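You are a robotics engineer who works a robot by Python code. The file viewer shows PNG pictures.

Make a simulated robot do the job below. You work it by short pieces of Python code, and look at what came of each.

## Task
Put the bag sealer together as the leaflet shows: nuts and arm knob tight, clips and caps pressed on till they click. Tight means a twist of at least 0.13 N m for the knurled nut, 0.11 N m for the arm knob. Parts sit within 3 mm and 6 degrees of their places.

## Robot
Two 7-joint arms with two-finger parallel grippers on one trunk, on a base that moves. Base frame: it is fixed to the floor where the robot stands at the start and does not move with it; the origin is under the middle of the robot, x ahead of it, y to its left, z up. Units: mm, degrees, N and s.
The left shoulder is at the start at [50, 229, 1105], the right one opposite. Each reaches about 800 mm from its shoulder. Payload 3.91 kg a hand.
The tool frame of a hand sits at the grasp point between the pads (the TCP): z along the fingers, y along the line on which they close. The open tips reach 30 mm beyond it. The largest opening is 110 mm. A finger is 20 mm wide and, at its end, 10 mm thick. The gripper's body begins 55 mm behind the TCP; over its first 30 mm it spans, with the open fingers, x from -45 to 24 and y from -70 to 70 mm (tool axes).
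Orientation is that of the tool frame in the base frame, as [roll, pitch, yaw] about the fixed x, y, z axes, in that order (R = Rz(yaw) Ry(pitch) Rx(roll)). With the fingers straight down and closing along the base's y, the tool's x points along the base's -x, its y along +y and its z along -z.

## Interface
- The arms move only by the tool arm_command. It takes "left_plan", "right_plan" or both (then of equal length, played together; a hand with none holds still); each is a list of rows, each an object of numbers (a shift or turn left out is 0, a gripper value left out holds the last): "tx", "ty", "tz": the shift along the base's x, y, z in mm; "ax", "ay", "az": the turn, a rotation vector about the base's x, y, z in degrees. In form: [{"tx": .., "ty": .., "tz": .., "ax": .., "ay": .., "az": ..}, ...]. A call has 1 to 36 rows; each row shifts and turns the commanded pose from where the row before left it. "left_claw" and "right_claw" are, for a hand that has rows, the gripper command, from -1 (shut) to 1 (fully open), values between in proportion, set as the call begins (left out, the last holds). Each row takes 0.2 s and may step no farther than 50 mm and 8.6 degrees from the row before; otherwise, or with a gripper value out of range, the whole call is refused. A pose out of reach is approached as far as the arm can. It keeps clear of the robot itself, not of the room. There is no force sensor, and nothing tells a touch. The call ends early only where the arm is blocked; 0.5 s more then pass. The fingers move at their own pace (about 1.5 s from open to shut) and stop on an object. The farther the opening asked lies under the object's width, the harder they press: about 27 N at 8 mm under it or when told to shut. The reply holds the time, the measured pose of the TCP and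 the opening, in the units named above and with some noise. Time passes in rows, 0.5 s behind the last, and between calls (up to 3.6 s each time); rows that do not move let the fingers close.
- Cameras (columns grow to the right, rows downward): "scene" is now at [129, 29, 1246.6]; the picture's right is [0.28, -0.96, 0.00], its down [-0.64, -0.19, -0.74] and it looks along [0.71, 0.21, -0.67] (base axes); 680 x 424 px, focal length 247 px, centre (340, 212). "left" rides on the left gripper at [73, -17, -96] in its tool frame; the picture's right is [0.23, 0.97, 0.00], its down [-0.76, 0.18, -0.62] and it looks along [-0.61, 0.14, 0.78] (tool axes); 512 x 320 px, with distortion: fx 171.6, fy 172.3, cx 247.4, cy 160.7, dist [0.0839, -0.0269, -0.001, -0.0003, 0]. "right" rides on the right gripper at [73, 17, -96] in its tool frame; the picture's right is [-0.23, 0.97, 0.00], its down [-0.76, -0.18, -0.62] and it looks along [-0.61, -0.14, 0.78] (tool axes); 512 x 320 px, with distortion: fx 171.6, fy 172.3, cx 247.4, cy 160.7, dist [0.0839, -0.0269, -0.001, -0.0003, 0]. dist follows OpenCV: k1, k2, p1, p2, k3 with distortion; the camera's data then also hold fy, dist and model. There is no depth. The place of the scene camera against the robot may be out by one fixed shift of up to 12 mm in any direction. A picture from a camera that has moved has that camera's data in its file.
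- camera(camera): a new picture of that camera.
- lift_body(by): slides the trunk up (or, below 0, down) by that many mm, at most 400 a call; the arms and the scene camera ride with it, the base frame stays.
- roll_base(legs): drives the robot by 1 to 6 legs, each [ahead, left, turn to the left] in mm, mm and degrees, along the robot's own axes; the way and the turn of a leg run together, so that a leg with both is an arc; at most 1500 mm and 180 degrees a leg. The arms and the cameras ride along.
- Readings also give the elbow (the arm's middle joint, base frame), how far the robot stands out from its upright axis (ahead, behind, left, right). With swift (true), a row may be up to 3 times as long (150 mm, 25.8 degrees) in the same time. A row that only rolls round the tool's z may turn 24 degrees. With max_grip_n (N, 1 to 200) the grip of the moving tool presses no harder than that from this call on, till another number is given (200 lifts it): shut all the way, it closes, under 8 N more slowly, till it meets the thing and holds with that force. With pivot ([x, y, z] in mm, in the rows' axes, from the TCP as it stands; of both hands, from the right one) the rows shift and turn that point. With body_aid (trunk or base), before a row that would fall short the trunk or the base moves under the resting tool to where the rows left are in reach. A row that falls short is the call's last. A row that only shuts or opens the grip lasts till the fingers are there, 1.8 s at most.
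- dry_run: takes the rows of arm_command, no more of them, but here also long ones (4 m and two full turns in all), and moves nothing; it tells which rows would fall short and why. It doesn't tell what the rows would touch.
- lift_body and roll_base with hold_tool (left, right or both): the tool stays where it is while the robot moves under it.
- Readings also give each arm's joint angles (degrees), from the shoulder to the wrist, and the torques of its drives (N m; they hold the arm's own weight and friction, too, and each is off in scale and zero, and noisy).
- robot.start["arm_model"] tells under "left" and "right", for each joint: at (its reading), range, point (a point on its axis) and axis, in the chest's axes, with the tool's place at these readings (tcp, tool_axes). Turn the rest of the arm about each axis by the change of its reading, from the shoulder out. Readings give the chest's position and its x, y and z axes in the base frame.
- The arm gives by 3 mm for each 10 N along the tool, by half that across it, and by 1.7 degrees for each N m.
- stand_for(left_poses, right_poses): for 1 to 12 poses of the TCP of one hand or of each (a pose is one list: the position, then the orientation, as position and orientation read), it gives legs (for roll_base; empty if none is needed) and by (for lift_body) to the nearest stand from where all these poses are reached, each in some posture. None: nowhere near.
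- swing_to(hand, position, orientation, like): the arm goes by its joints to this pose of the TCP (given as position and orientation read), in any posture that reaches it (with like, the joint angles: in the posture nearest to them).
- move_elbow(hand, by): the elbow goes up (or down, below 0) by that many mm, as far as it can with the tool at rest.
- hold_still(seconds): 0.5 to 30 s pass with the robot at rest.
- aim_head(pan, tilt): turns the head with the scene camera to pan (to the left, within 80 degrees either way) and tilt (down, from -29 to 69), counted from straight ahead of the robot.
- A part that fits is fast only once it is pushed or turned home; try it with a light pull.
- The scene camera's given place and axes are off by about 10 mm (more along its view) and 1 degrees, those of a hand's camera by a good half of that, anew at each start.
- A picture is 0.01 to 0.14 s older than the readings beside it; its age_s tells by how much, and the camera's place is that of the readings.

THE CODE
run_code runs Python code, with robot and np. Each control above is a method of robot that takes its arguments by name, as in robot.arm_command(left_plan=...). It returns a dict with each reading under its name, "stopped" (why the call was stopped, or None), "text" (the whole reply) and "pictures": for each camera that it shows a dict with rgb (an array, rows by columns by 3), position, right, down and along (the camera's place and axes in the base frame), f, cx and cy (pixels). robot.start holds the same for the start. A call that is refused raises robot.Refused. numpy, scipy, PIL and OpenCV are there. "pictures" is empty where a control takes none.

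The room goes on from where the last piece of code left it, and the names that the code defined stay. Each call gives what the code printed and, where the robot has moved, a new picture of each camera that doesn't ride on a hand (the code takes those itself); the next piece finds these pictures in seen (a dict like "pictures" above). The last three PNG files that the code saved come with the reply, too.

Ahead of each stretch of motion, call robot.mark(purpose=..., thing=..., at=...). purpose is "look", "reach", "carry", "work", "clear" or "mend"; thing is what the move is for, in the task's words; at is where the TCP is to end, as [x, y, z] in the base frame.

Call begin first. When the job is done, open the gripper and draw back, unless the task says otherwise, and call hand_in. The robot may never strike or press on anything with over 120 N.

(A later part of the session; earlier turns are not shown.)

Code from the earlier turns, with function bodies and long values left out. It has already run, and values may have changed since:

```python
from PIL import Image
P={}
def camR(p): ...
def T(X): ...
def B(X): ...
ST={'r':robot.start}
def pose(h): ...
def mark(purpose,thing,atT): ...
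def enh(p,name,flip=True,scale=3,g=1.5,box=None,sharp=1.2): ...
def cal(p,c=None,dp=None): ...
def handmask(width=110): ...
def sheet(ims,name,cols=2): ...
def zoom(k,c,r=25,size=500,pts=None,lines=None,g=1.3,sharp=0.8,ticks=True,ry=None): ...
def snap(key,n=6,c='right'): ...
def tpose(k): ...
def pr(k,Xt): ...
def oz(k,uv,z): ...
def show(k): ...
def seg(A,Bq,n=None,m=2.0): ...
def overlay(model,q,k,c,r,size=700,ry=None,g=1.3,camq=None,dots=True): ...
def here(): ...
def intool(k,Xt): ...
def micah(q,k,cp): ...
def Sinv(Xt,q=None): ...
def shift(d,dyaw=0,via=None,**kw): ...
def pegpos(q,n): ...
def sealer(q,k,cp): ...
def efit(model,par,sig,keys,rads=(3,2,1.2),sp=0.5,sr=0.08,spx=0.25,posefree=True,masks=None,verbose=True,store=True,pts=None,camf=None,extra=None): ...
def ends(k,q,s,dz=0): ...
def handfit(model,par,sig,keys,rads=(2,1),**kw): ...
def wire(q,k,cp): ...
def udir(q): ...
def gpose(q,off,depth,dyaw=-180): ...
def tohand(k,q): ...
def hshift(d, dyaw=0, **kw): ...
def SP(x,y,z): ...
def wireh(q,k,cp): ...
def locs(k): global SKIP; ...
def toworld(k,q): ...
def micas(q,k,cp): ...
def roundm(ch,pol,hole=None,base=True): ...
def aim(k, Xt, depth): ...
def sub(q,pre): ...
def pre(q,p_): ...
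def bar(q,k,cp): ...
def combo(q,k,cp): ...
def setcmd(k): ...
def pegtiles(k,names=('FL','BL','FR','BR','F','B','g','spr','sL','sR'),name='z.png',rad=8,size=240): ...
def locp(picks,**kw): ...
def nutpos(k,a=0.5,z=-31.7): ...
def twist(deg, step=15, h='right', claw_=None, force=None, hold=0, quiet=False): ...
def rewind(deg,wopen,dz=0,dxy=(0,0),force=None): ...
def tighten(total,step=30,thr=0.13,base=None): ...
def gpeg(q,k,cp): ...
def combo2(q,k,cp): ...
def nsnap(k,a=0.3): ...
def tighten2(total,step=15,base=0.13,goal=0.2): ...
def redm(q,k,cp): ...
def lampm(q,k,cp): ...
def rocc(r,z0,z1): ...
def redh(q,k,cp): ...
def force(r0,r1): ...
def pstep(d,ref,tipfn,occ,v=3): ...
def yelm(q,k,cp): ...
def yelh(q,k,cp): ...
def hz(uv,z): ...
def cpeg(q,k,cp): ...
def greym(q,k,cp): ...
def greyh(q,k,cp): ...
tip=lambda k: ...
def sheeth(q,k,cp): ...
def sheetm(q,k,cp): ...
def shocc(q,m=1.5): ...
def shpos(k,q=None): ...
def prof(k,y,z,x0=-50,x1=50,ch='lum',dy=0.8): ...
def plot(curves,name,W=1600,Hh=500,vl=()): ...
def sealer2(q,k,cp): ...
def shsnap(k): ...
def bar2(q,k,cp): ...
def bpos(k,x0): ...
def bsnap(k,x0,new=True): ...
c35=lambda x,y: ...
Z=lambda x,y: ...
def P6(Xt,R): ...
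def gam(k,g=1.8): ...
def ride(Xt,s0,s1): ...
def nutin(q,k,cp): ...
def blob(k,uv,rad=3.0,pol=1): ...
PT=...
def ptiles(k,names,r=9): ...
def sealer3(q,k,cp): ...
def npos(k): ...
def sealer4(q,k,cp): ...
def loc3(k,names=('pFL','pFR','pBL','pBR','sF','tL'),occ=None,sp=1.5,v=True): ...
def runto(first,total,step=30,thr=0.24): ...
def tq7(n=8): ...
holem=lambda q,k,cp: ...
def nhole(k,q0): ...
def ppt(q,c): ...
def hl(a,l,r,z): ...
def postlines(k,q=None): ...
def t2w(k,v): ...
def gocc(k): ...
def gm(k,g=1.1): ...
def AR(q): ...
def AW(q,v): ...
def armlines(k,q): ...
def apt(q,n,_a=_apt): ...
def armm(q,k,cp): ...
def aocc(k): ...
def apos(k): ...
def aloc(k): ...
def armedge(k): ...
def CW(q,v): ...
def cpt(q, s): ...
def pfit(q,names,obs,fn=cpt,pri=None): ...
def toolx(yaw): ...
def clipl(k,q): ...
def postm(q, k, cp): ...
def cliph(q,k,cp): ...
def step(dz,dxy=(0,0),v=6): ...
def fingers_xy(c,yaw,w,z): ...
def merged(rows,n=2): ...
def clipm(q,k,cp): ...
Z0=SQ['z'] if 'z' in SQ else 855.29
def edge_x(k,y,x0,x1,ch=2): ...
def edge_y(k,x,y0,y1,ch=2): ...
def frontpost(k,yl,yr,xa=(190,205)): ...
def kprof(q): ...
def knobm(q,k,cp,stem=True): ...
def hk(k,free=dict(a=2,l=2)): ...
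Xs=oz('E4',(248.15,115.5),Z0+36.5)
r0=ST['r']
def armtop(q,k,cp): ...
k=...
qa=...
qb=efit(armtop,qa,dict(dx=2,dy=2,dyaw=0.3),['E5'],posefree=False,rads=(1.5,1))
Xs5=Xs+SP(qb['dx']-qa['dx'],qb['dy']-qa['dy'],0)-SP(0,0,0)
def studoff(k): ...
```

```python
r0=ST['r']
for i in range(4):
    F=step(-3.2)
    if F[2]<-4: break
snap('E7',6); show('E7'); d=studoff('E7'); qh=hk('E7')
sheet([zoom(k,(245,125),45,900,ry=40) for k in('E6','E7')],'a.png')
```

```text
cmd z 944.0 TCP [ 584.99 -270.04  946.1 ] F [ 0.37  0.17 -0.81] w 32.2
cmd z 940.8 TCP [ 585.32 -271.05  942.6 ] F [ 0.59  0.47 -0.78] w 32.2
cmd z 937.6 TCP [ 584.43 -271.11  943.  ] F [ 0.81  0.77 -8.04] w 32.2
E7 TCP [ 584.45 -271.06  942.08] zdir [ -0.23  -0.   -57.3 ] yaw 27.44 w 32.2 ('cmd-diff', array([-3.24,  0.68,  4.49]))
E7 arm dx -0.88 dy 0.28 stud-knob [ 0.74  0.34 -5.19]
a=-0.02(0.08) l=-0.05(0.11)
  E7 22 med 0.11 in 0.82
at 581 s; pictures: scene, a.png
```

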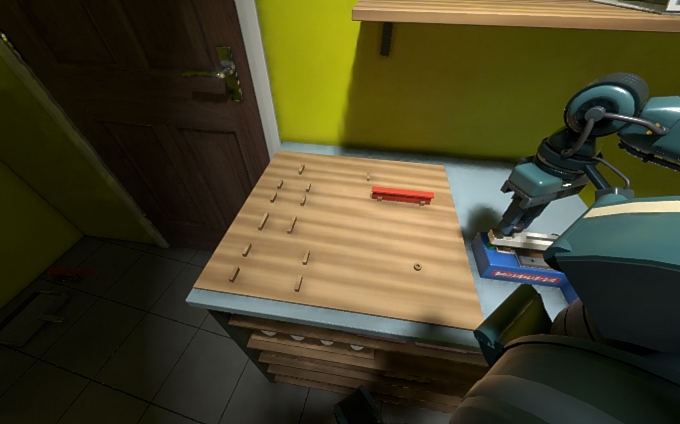

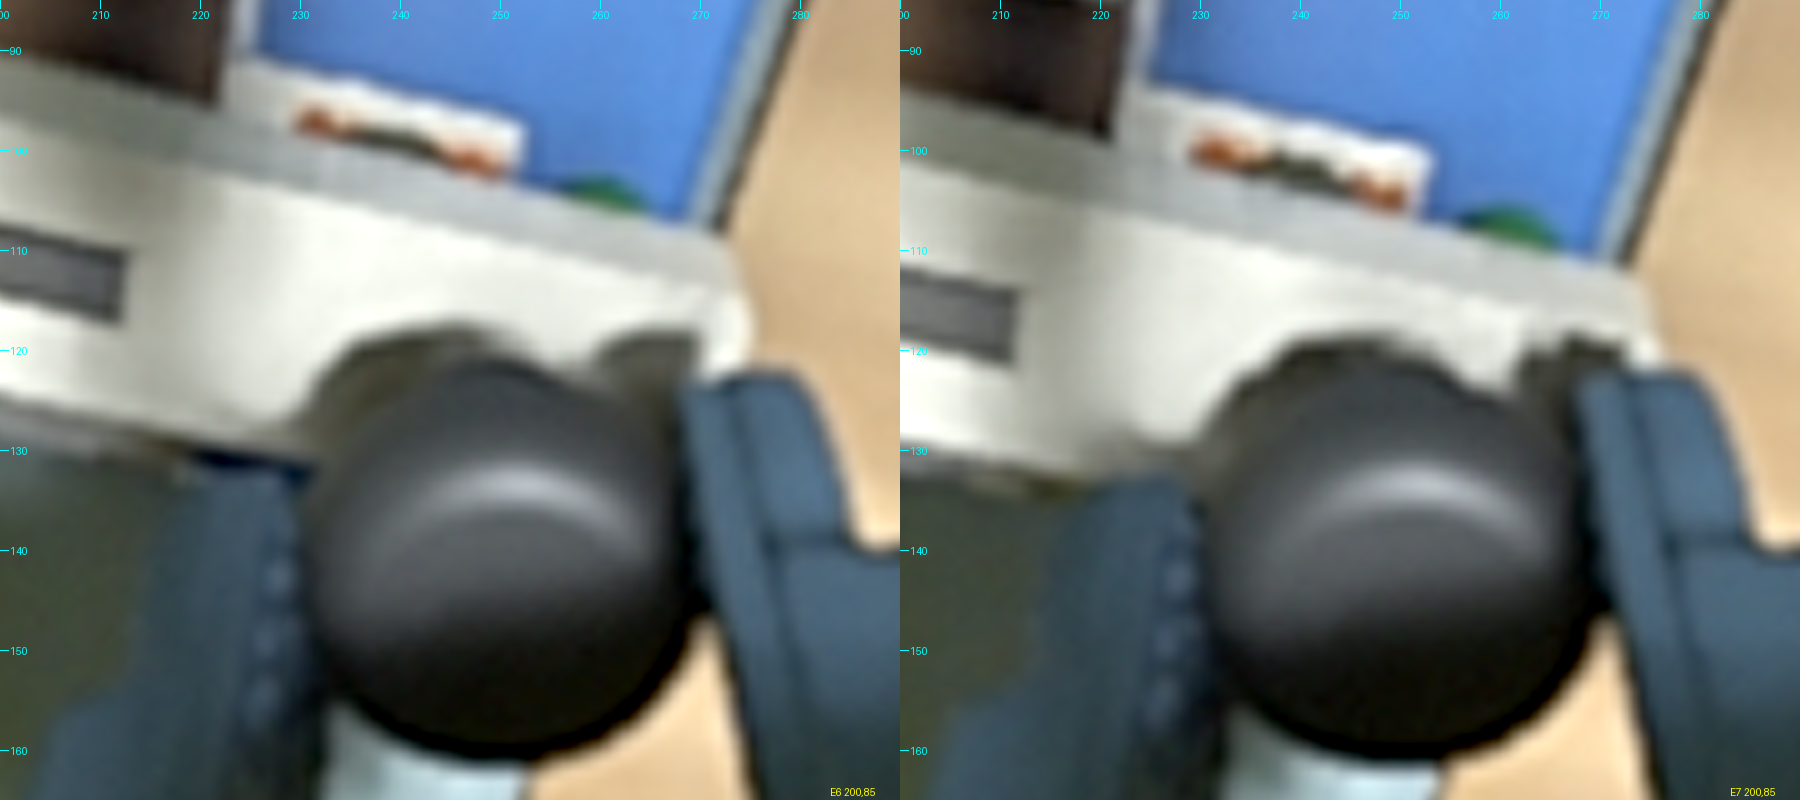

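```python
mark('work','arm knob',here())
print(ST['r']['right_joint torques'],ST['r']['right_joint angles'])
done,tight=runto(150,317,170,0.24); print(done,tight,force(r0,ST['r']))
snap('E8',6); show('E8'); enh(P['E8'],'a.png',False,3)
```

```text
[-2.23, 0.24, 5.7, -1.44, 0.14, -0.15, 0.1] [87.5, 124.9, -83.0, 130.4, -85.5, 93.0, -157.8]
twist 150 err [-1.5   1.19  3.21] rot [-0.07 -0.31 -0.3 ] z 940.8 w 32.2 q7 -7.8 tq [-2.38, 0.82, 5.88, -0.94, 0.15, -0.2, 0.15] 
twist 167 err [-2.55  0.01  3.01] rot [-0.22 -0.03 -0.7 ] z 940.6 w 32.2 q7 159.2 tq [-1.31, 1.0, 6.44, -0.84, 0.35, -0.52, 0.12] 
317 False [ 0.9   2.7  -4.88]
E8 TCP [ 584.48 -271.76  940.61] zdir [  0.06  -0.25 -57.3 ] yaw 70.19 w 32.2 ('cmd-diff', array([-3.21, -0.02,  3.02]))
at 585 s; pictures: scene, a.png
```

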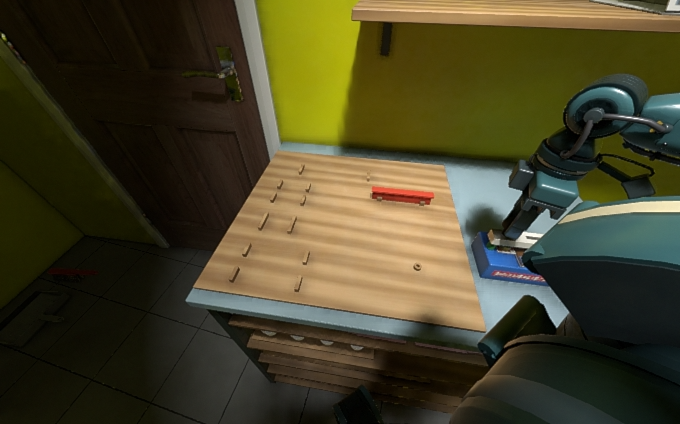

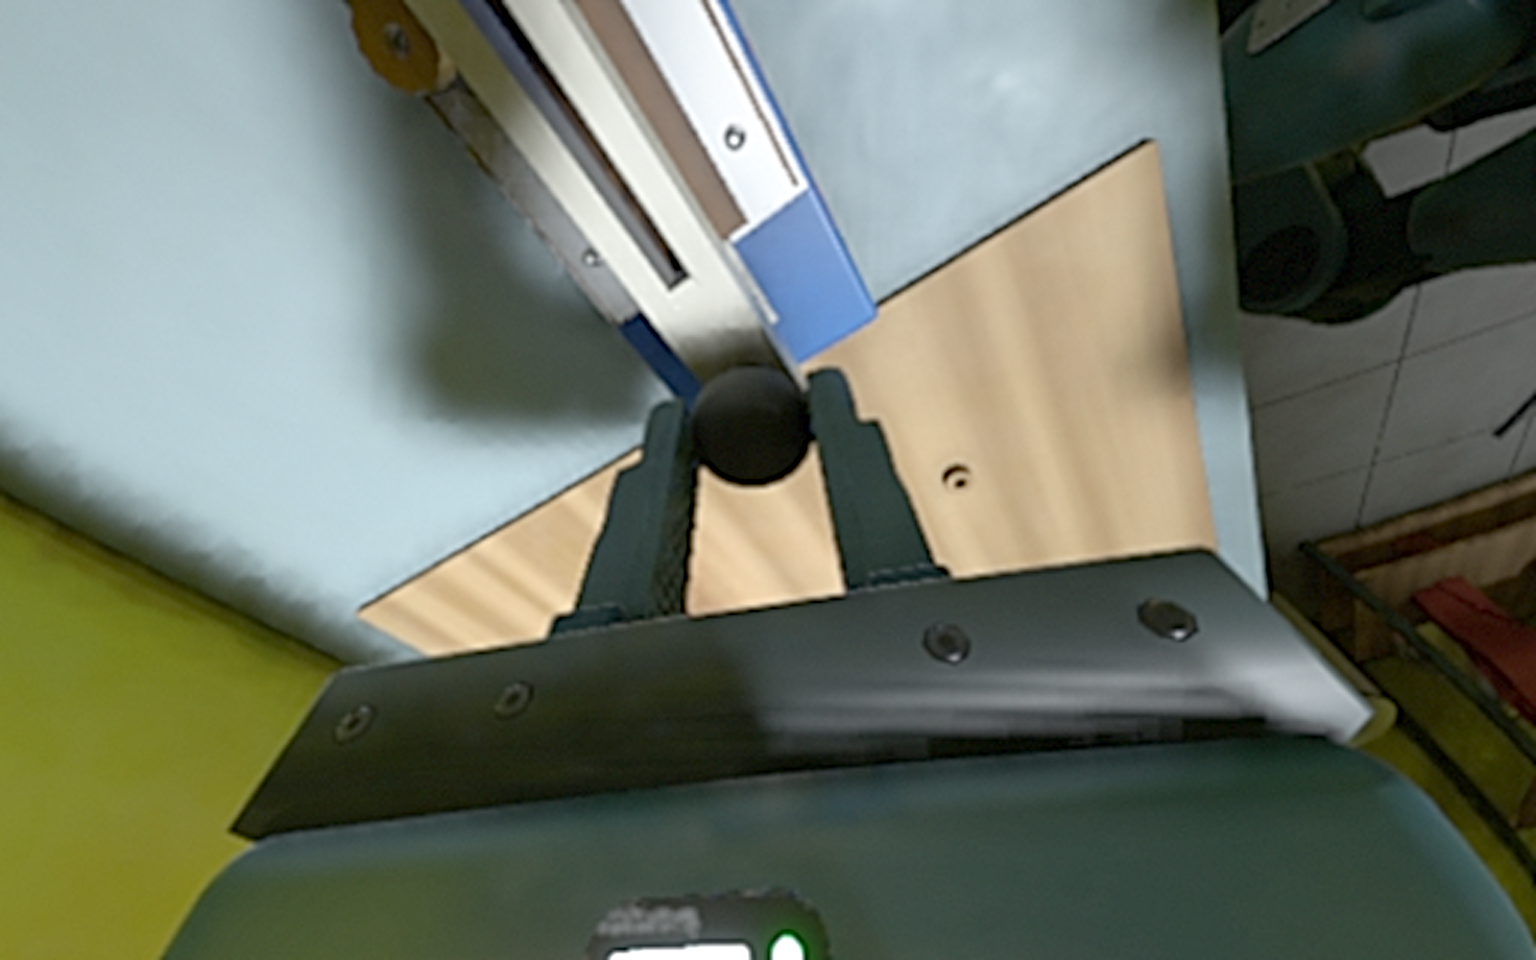

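```python
def stroke(first,step_,dz=-1.3):
    rewind(317,42,0,force=200); z0=pose('right')[0][2]
    shift([0,0,dz],v=5,contact=True,quiet=True)
    done,tight=runto(first,317,step_,0.23); print('z0 %.1f'%z0,'done',done,tight,'F',force(r0,ST['r'])); return tight
t=stroke(160,160)
if not t: t=stroke(160,80)
snap('E9',6); show('E9'); enh(P['E9'],'a.png',False,3)
```

```text
twist -317 err [-4.13  0.13  1.51] rot [ 0.22  0.   -0.4 ] z 939.1 w 42.1 q7 -158.0 tq [-0.54, 0.41, 7.8, -1.56, 0.11, 0.17, 0.09] 
w 32.5 t 589.9 tq [-0.82, -0.93, 7.72, -1.27, 0.01, 0.03, 0.14] None
twist 160 err [-3.64  0.25  2.61] rot [-0.05 -0.36 -0.8 ] z 938.9 w 32.5 q7 2.5 tq [-1.9, 0.09, 6.56, -1.29, 0.12, 0.01, 0.16] 
twist 157 err [-2.3  -0.43  3.51] rot [-0.12  0.25 -0.6 ] z 939.8 w 32.5 q7 158.9 tq [-1.7, 0.93, 6.83, -2.0, 0.0, -0.2, 0.16] 
z0 939.4 done 317 False F [ 1.65  0.11 -3.83]
twist -317 err [-3.26 -0.13  2.41] rot [ 0.13  0.18 -0.2 ] z 938.7 w 42.3 q7 -158.1 tq [-1.69, -0.55, 6.94, -1.39, 0.02, -0.03, 0.14] 
w 32.4 t 599.7 tq [-0.95, 0.13, 7.55, -1.41, 0.03, 0.05, 0.12] None
twist 160 err [-4.32  0.43  3.31] rot [-0.28 -0.01 -0.6 ] z 938.3 w 32.4 q7 2.2 tq [-2.05, 0.9, 6.91, -1.0, 0.06, -0.24, 0.16] 
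twist 80 err [-2.04  1.2   2.71] rot [-0.22  0.02 -0.8 ] z 937.7 w 32.4 q7 82.6 tq [-2.0, 1.0, 6.52, -1.13, 0.12, -0.16, 0.19] 
twist 77 err [-3.79  0.42  2.91] rot [-0.09  0.35 -0.6 ] z 937.9 w 32.4 q7 159.0 tq [-1.4, 1.81, 7.94, -1.53, 0.15, -0.05, 0.14] 
z0 938.5 done 317 False F [0.22 0.08 1.02]
E9 TCP [ 584.2  -270.55  937.06] zdir [ -0.27  -0.09 -57.3 ] yaw 70.46 w 32.4 ('cmd-diff', array([-3.49,  1.19,  2.07]))
at 605 s; pictures: scene, a.png
```

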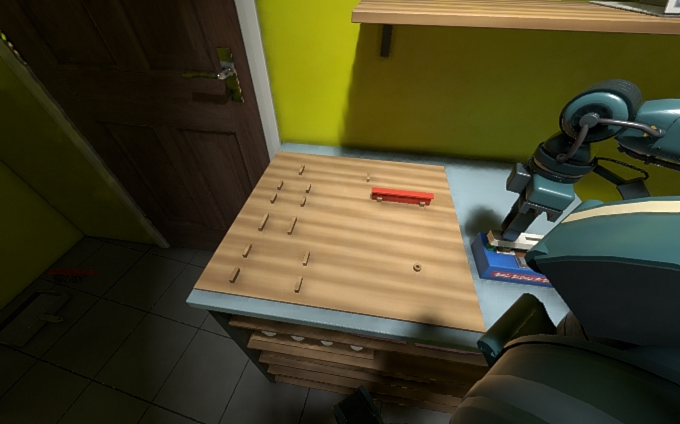

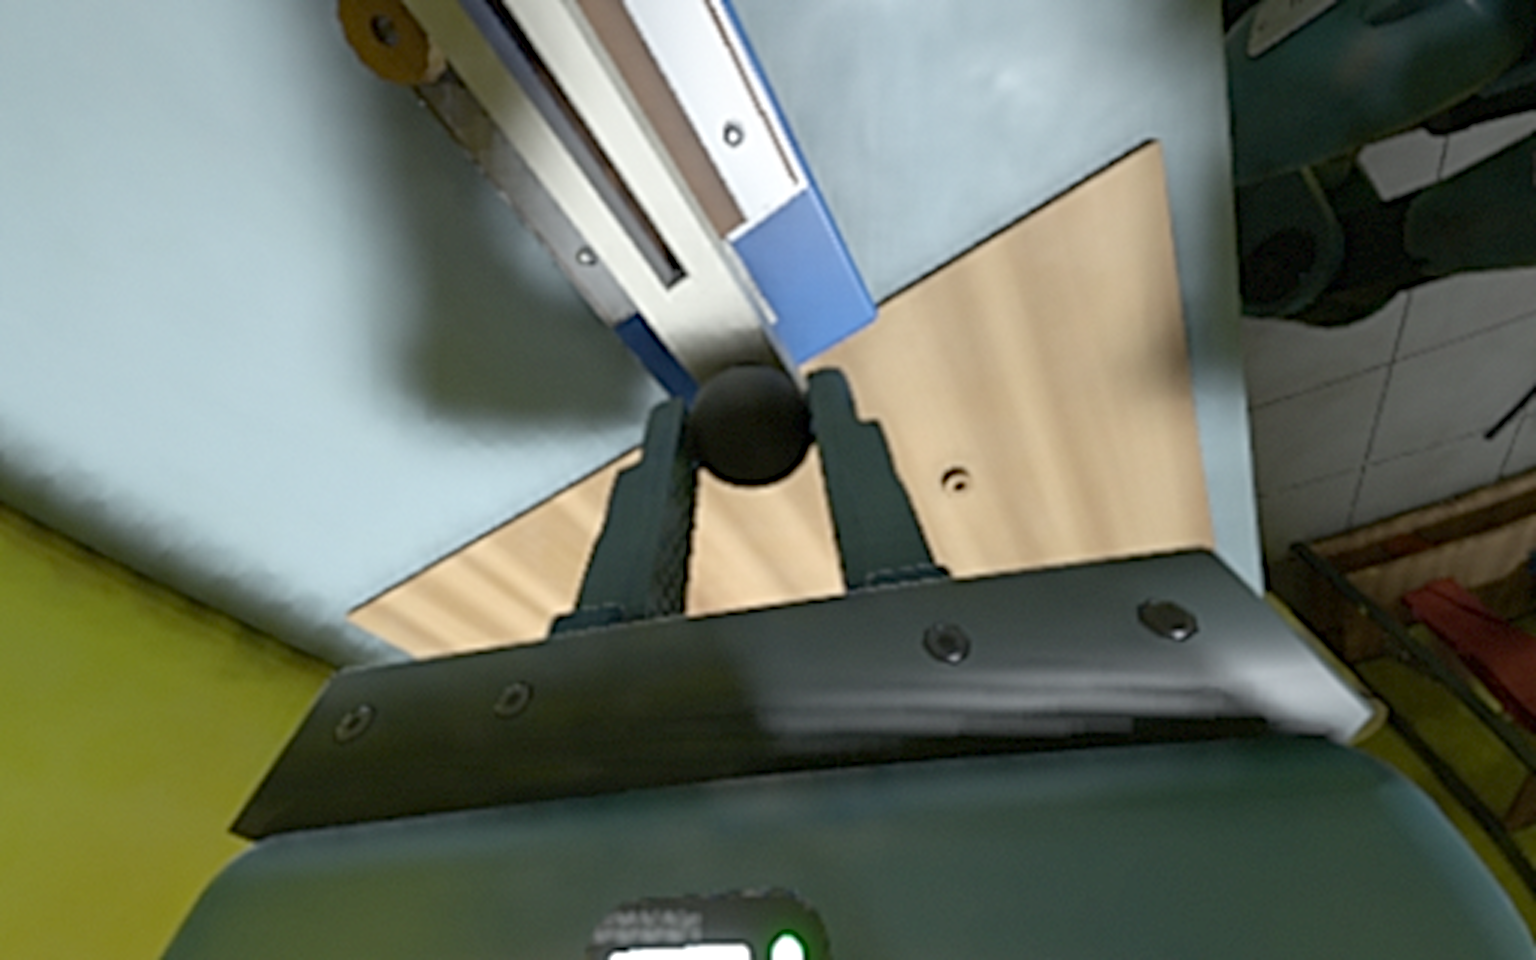

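```python
for k in('E7','E8','E9'):
    qh=hk(k,dict(a=1,l=1,z=2)); print(k,'gap',T(tpose(k)[0])[2]+qh['z']-Z0-36.5)
t=stroke(110,52)
```

```text
a=-1.42(0.29) l=0.10(0.10) z=-43.30(0.38)
  E7 21 med 0.05 in 1.00 
E7 gap 6.9901614422195735
a=-0.08(0.77) l=0.00(0.16) z=-44.90(0.93)
  E8 17 med 0.04 in 1.00 
E8 gap 3.9212567991679634
a=2.53(0.28) l=-0.66(0.12) z=-47.61(0.38)
  E9 29 med 0.20 in 0.83 
E9 gap -2.3313190806736657
twist -317 err [-4.13  0.13  2.61] rot [-0.09  0.18 -0.2 ] z 937.6 w 42.3 q7 -157.9 tq [-1.55, -0.49, 7.16, -1.74, 0.01, -0.05, 0.15] 
w 32.5 t 610.0 tq [-0.94, 0.0, 7.57, -1.06, 0.18, 0.01, 0.11] None
twist 110 err [-2.42 -0.7   3.51] rot [ 0.13 -0.18 -0.7 ] z 937.2 w 32.5 q7 -47.8 tq [-2.07, 0.26, 6.49, -1.14, 0.18, -0.18, 0.19] 
twist 52 err [-2.51 -0.66  3.31] rot [ 0.14 -0.28 -0.8 ] z 937.0 w 32.5 q7 4.4 tq [-2.03, 0.86, 6.29, -1.29, 0.09, -0.17, 0.16] 
twist 52 err [-2.6  -0.62  3.21] rot [-0.13 -0.29 -0.8 ] z 936.9 w 32.5 q7 56.5 tq [-2.02, 1.19, 6.49, -1.33, 0.14, -0.19, 0.16] 
twist 52 err [-2.56 -0.53  3.11] rot [-0.17 -0.11 -0.6 ] z 936.8 w 32.5 q7 108.4 tq [-0.81, 1.26, 7.3, -1.64, 0.13, -0.03, 0.15] 
twist 51 err [-4.31  0.97  2.51] rot [-0.22 -0.03 -0.6 ] z 936.2 w 32.5 q7 159.2 tq [-1.46, 1.74, 7.65, -1.6, 0.09, -0.13, 0.12] 
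z0 937.4 done 317 False F [ 0.74  0.18 -0.39]
at 617 s; pictures: scene
```

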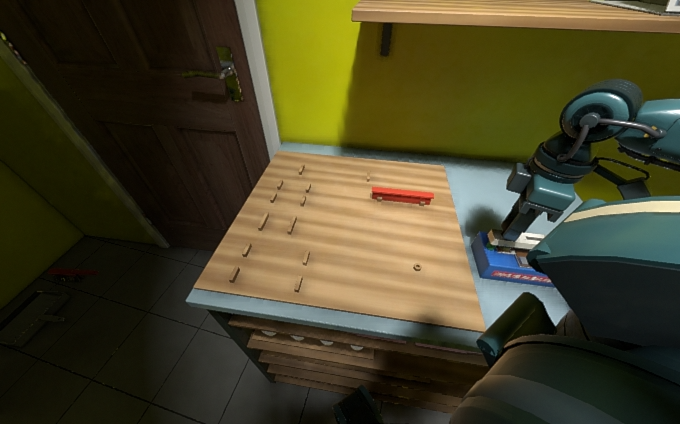

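```python
snap('Ea',4)
t=stroke(80,40,-1.2)
snap('Eb',6); show('Eb')
```

```text
twist -317 err [-4.39  0.79  2.01] rot [ 0.23 -0.22 -0.3 ] z 935.7 w 42.1 q7 -158.1 tq [-1.14, 0.24, 7.76, -1.29, 0.13, 0.17, 0.12] 
w 32.4 t 621.7 tq [-1.84, 0.04, 7.59, -1.37, 0.12, -0.06, 0.15] None
twist 80 err [-3.4   0.04  1.81] rot [-0.02 -0.14 -0.9 ] z 934.3 w 32.4 q7 -77.4 tq [-1.58, 0.33, 6.85, -1.5, 0.16, -0.22, 0.16] 
twist 40 err [-3.31  0.    1.71] rot [-0.01 -0.2  -1.  ] z 934.2 w 32.4 q7 -37.3 tq [-1.62, 0.55, 6.52, -1.17, 0.17, -0.08, 0.13] 
twist 40 err [-3.35 -0.09  1.61] rot [-0.06 -0.22 -0.2 ] z 934.1 w 32.4 q7 1.9 tq [-1.97, 0.82, 7.31, -1.32, 0.07, -0.07, 0.24] 
z0 935.8 done 160 True F [ 0.55  0.29 -2.5 ]
Eb TCP [ 584.06 -271.94  934.5 ] zdir [  0.24  -0.05 -57.3 ] yaw -132.15 w 32.4 ('cmd-diff', array([-3.63, -0.2 ,  2.01]))
at 625 s; pictures: scene
```

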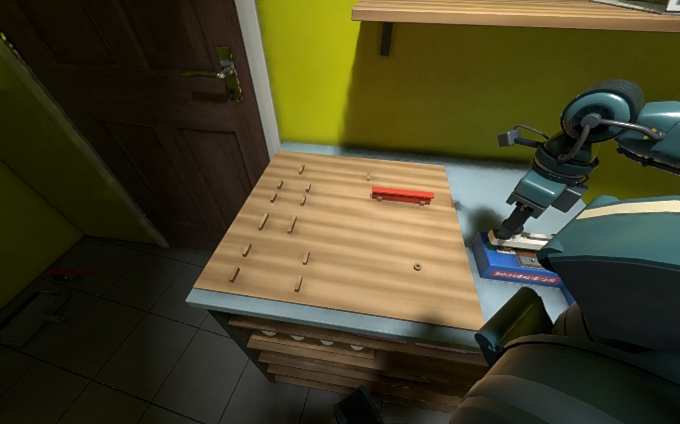

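```python
def tq7(n=6):
    v=[]
    for i in range(n):
        r=robot.camera(camera='scene'); v.append(r['right_joint torques'][6])
    return np.mean(v),np.std(v)
print(tq7())
for i in range(5):
    r=twist(10,10); m,s=tq7(5); print('  avg',round(m,3),round(s,3))
    if m>0.33: break
snap('Ec',6); show('Ec'); enh(P['Ec'],'a.png',False,3)
```

```text
Traceback (most recent call last):
  File "code282", line 7, in <module>
    print(tq7())
          ~~~^^
  File "code282", line 5, in tq7
    r=robot.camera(camera='scene'); v.append(r['right_joint torques'][6])
                                             ~^^^^^^^^^^^^^^^^^^^^^^^
KeyError: 'right_joint torques'
at 625 s; pictures: none, as the robot has not moved
```

```python
for i in range(5):
    r=twist(10,10)
    if r['right_joint torques'][6]>0.34: break
snap('Ec',6); show('Ec'); enh(P['Ec'],'a.png',False,3)
```

```text
twist 10 err [-3.31  0.    1.61] rot [ 0.06 -0.08 -0.1 ] z 934.1 w 32.4 q7 11.8 tq [-1.95, 1.15, 7.06, -1.43, 0.11, -0.23, 0.31] 
twist 10 err [-2.73  1.38  3.11] rot [-0.13 -0.18  0.7 ] z 935.6 w 32.4 q7 21.2 tq [-1.98, 0.75, 7.04, -1.11, 0.49, 0.44, 0.67] 
Ec TCP [ 584.56 -270.9   935.2 ] zdir [  0.29  -0.14 -57.3 ] yaw -151.29 w 32.4 ('cmd-diff', array([-3.13,  0.84,  2.71]))
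at 626 s; pictures: scene, a.png
```

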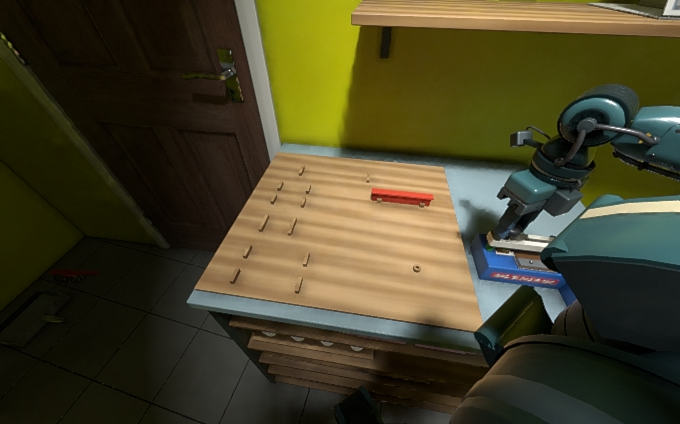

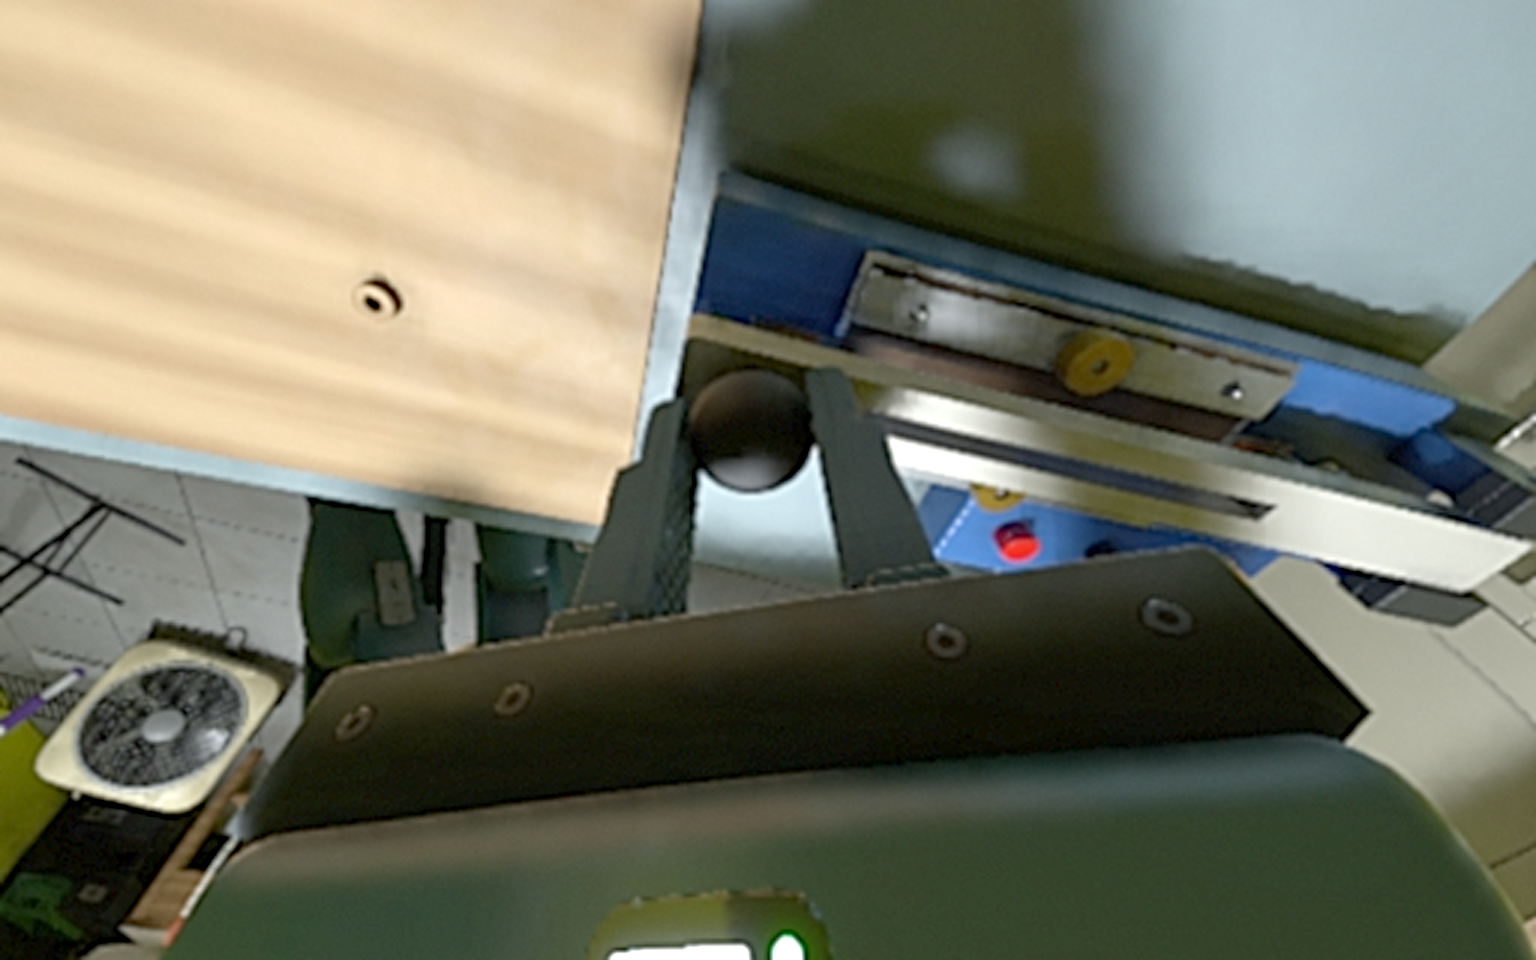

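```python
sheet([Image.fromarray(P[k]['rgb']).resize((768,480),Image.BICUBIC).rotate(180) for k in('L1','L2','L3','L4','L5')],'a.png',2)
ks=[]
for k in P:
    try:
        if P[k].get('cam')!='right': continue
        c=cal(P[k]); n=0
        for l in(-15,-90,-168):
            X=B([742,l,835]); cc=(X-c['position'])@camR(c); uv=pr(k,[[742,l,835]])[0]
            if cc[2]>0 and np.hypot(cc[0],cc[1])<1.7*cc[2] and 5<uv[0]<506 and 5<uv[1]<300 and np.linalg.norm(cc)<330 and handmask()[int(uv[1]),int(uv[0])]>0: n+=1
        if n>=1: ks.append((k,n))
    except Exception as e: pass
print(ks)
sheet([zoom(k,(256,130),256,900,ry=130,ticks=False) for k in('m1','m2','r1','r2','r3','x5','B1','B2')],'b.png',2)
```

```text
[('a2', 1), ('d4', 1), ('d5', 1), ('d6', 1), ('d7', 1), ('d8', 1), ('h1', 1), ('h2', 1), ('h3', 1), ('j1', 1), ('k7', 1), ('m1', 2), ('m2', 3), ('m3', 3), ('m4', 3), ('o1', 2), ('o2', 2), ('o3', 2), ('o4', 2), ('r1', 3), ('r2', 3), ('r3', 3), ('x0', 1), ('x4', 2), ('x5', 3), ('y1', 1), ('y2', 1), ('A4', 1), ('B1', 2), ('B2', 1), ('B3', 1), ('B4', 1), ('C2', 1), ('E1', 2), ('E2', 1), ('E3', 1), ('E9', 1), ('Ea', 1)]
at 626 s; pictures: a.png, b.png
```

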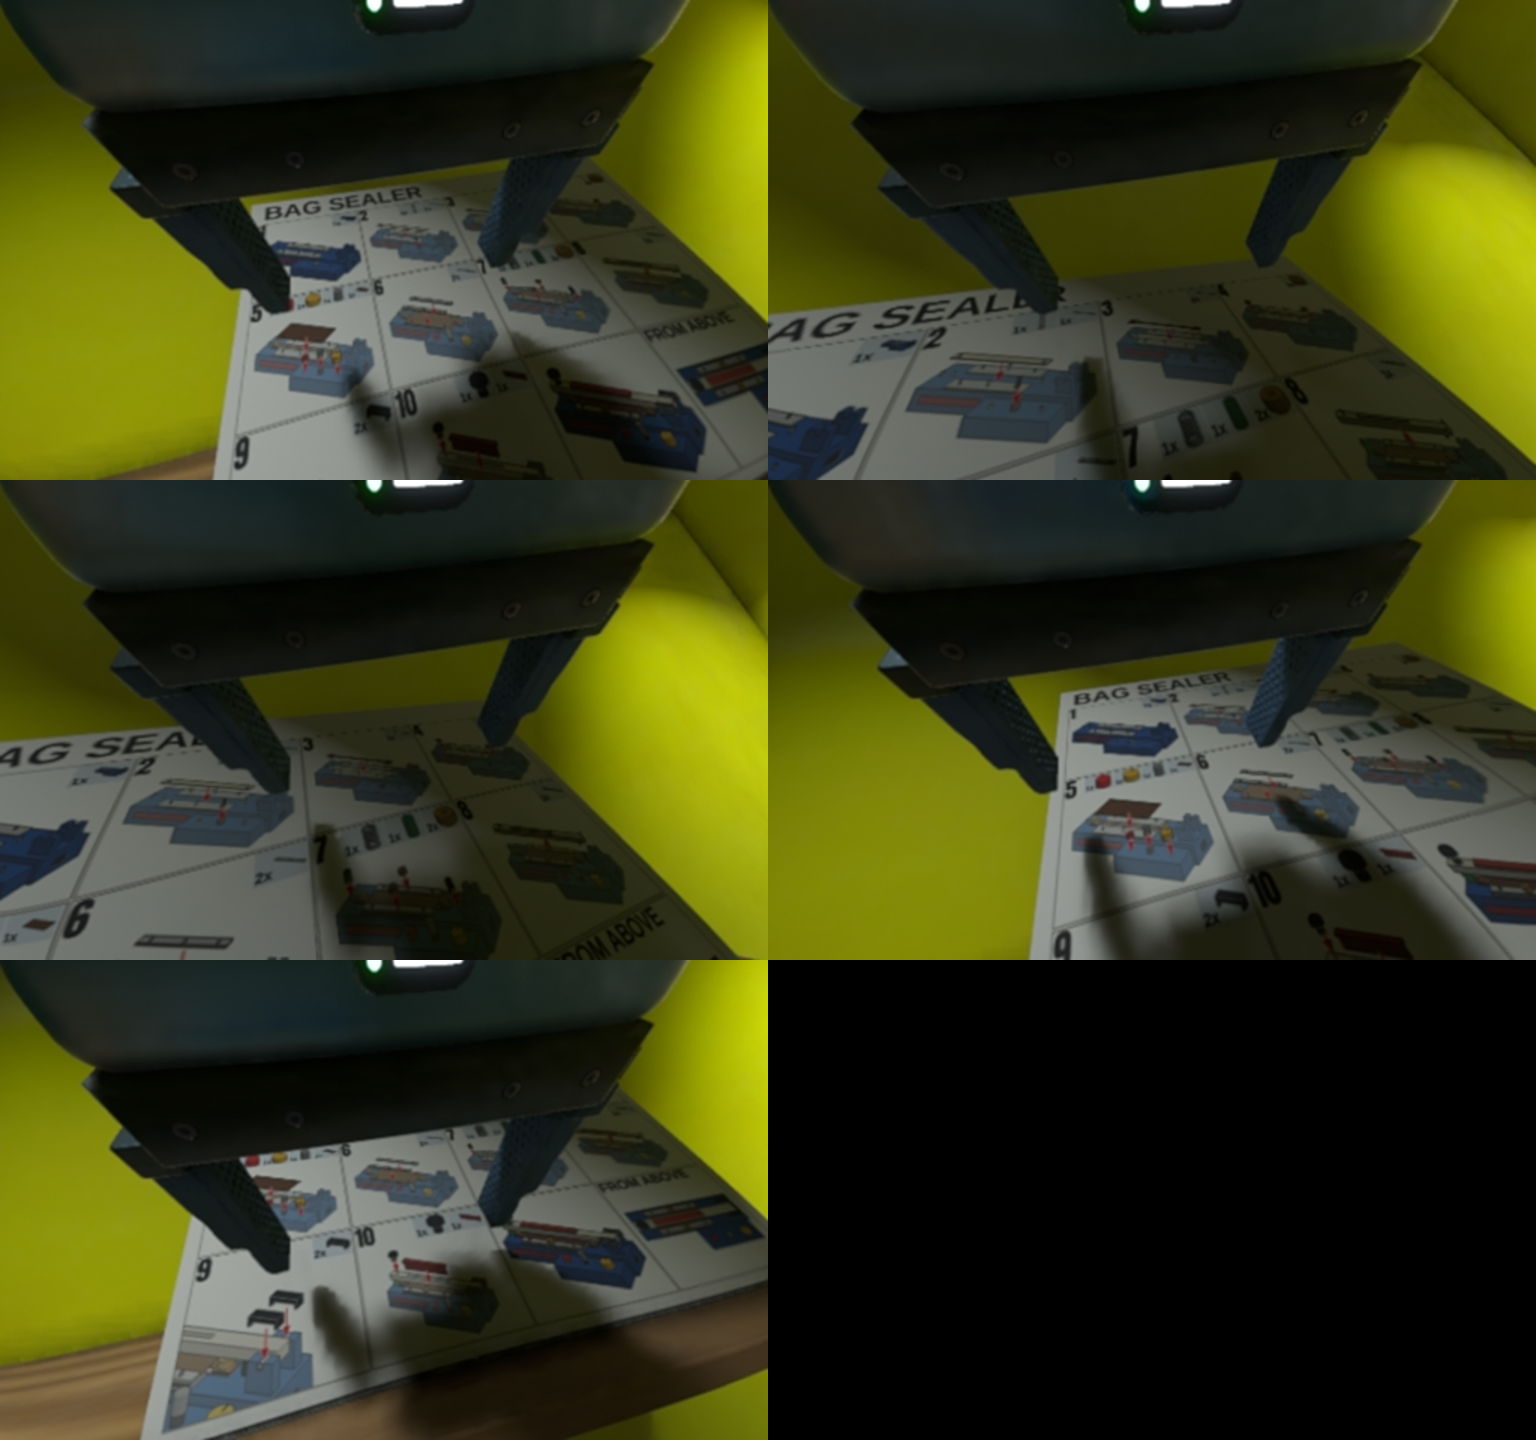

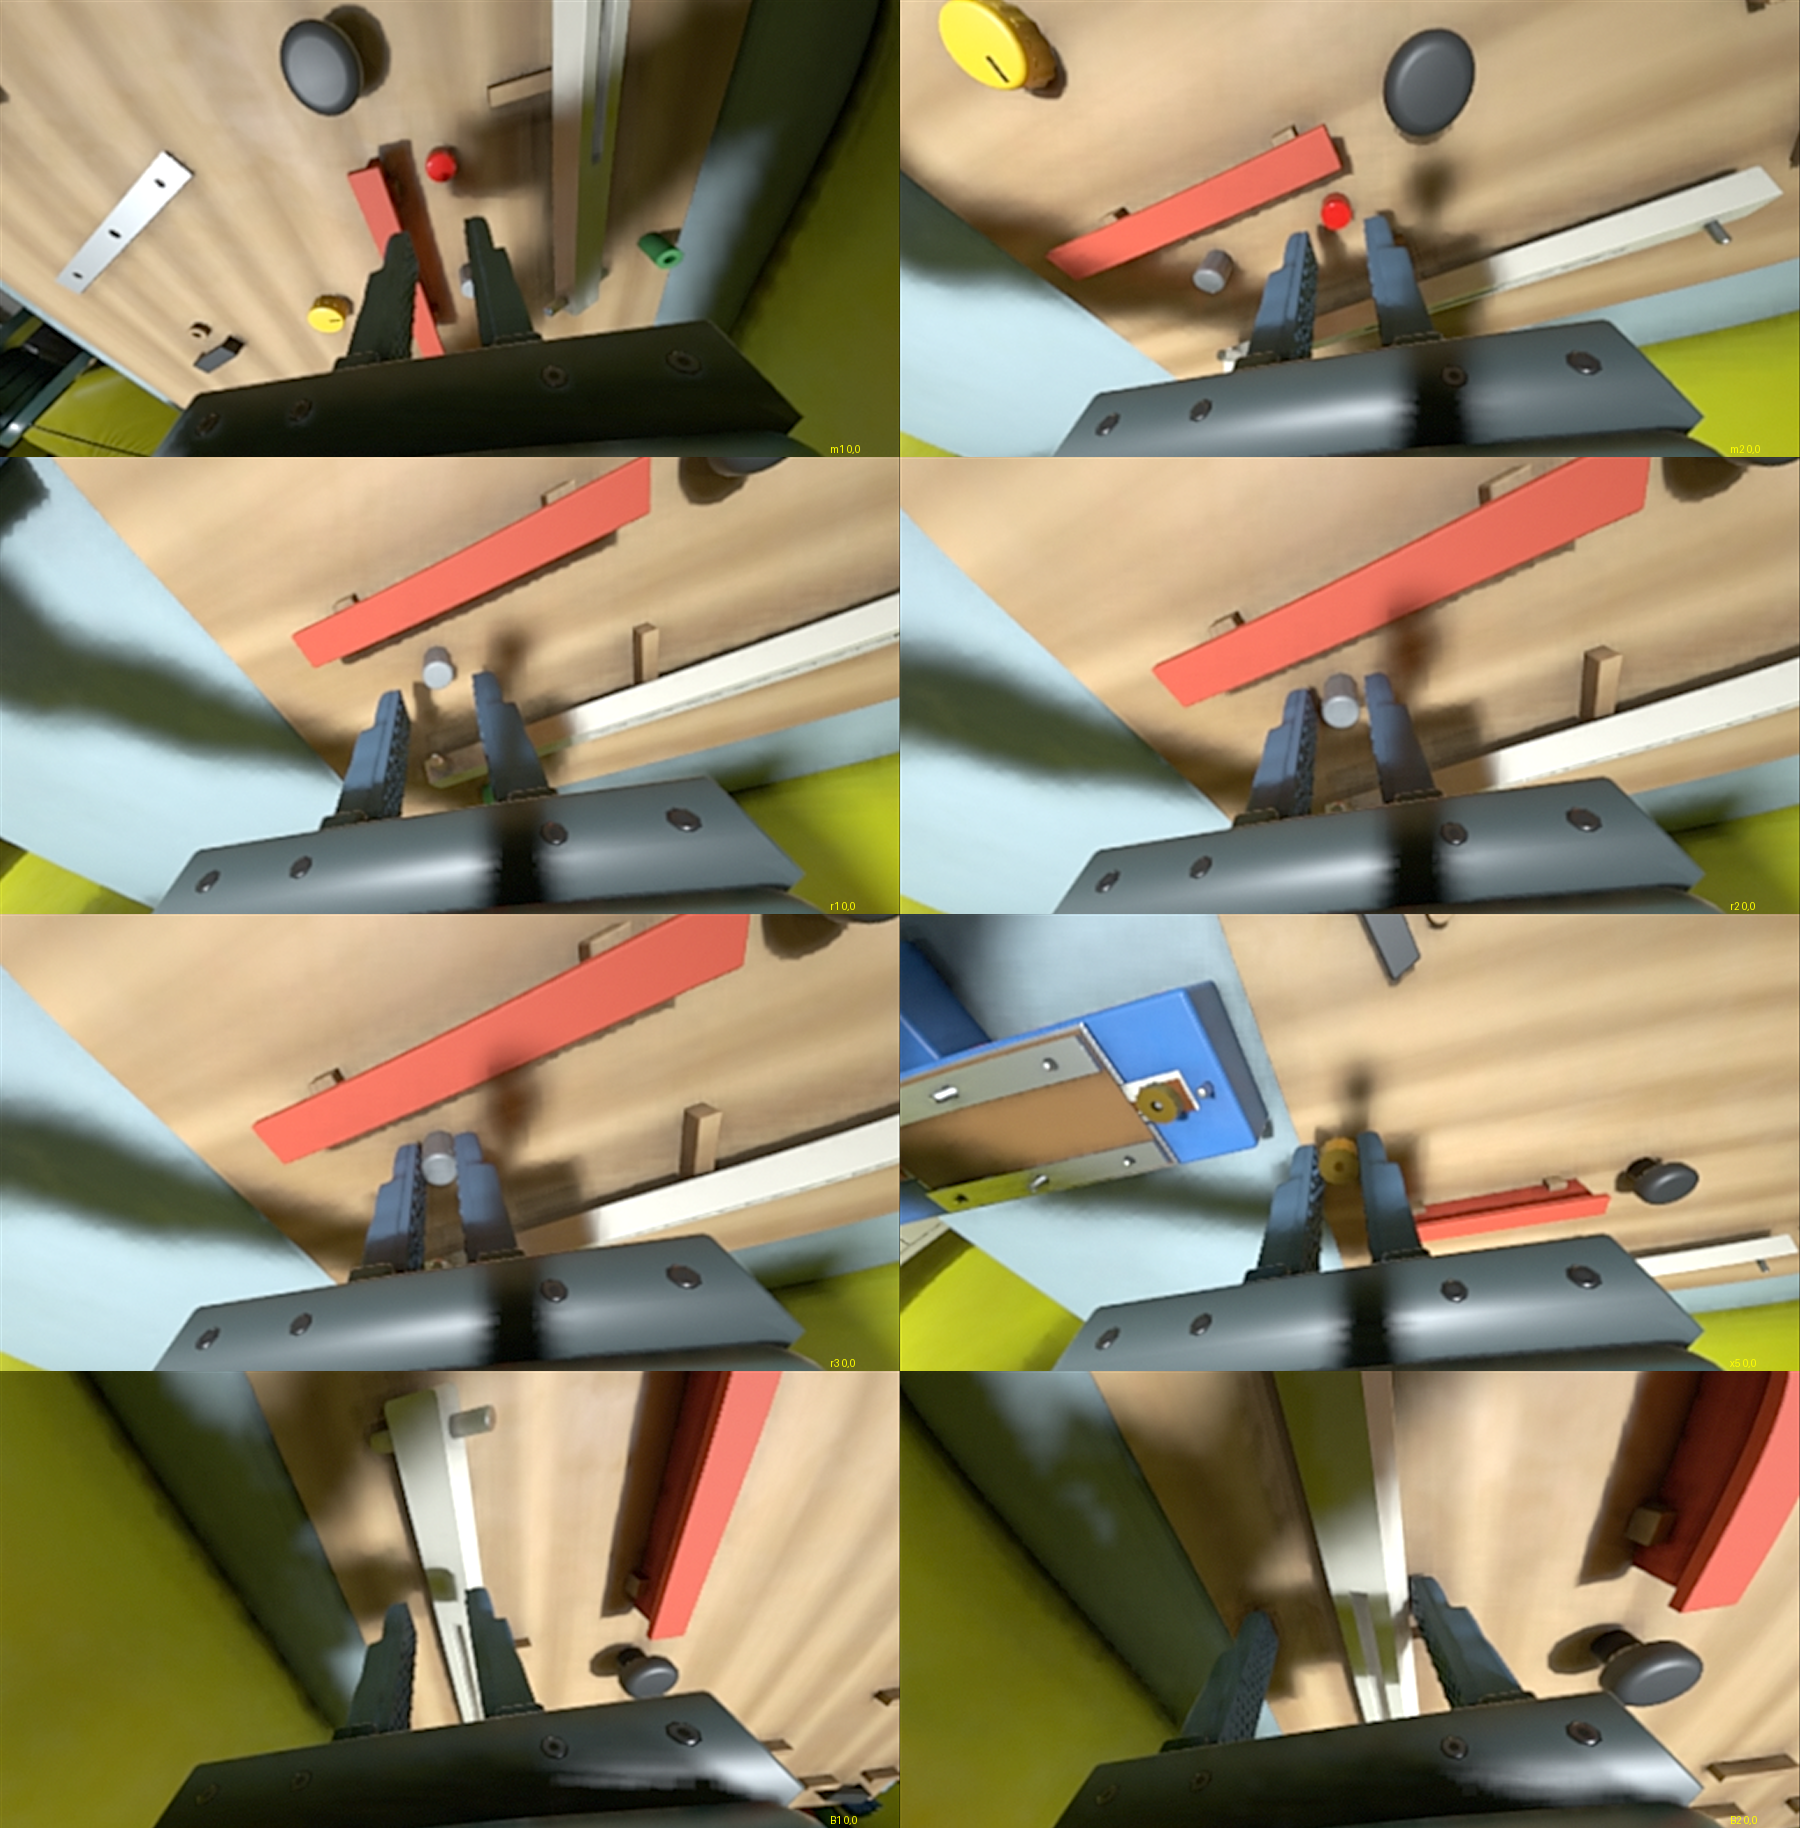

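```python
sheet([zoom('B2',(440,120),32,600),zoom('x5',(388,160),22,600),zoom('C2',(440,172),28,600),zoom('m1',(210,98),22,600),zoom('u2',(468,208),24,600),zoom('E2',(232,180),22,600),zoom('m2',(245,85),20,600),zoom('m2',(97,148),20,600),zoom('r2',(155,130),22,600)],'a.png',3)
sheet([zoom('L5',(225,110),45,900,g=2.2).rotate(180),zoom('L5',(130,125),55,900,g=2.2).rotate(180),zoom('L1',(90,45),60,900,g=2.2).rotate(180),zoom('L5',(50,145),50,900,g=2.2).rotate(180)],'b.png',2)
```

```text
at 626 s; pictures: a.png, b.png
```

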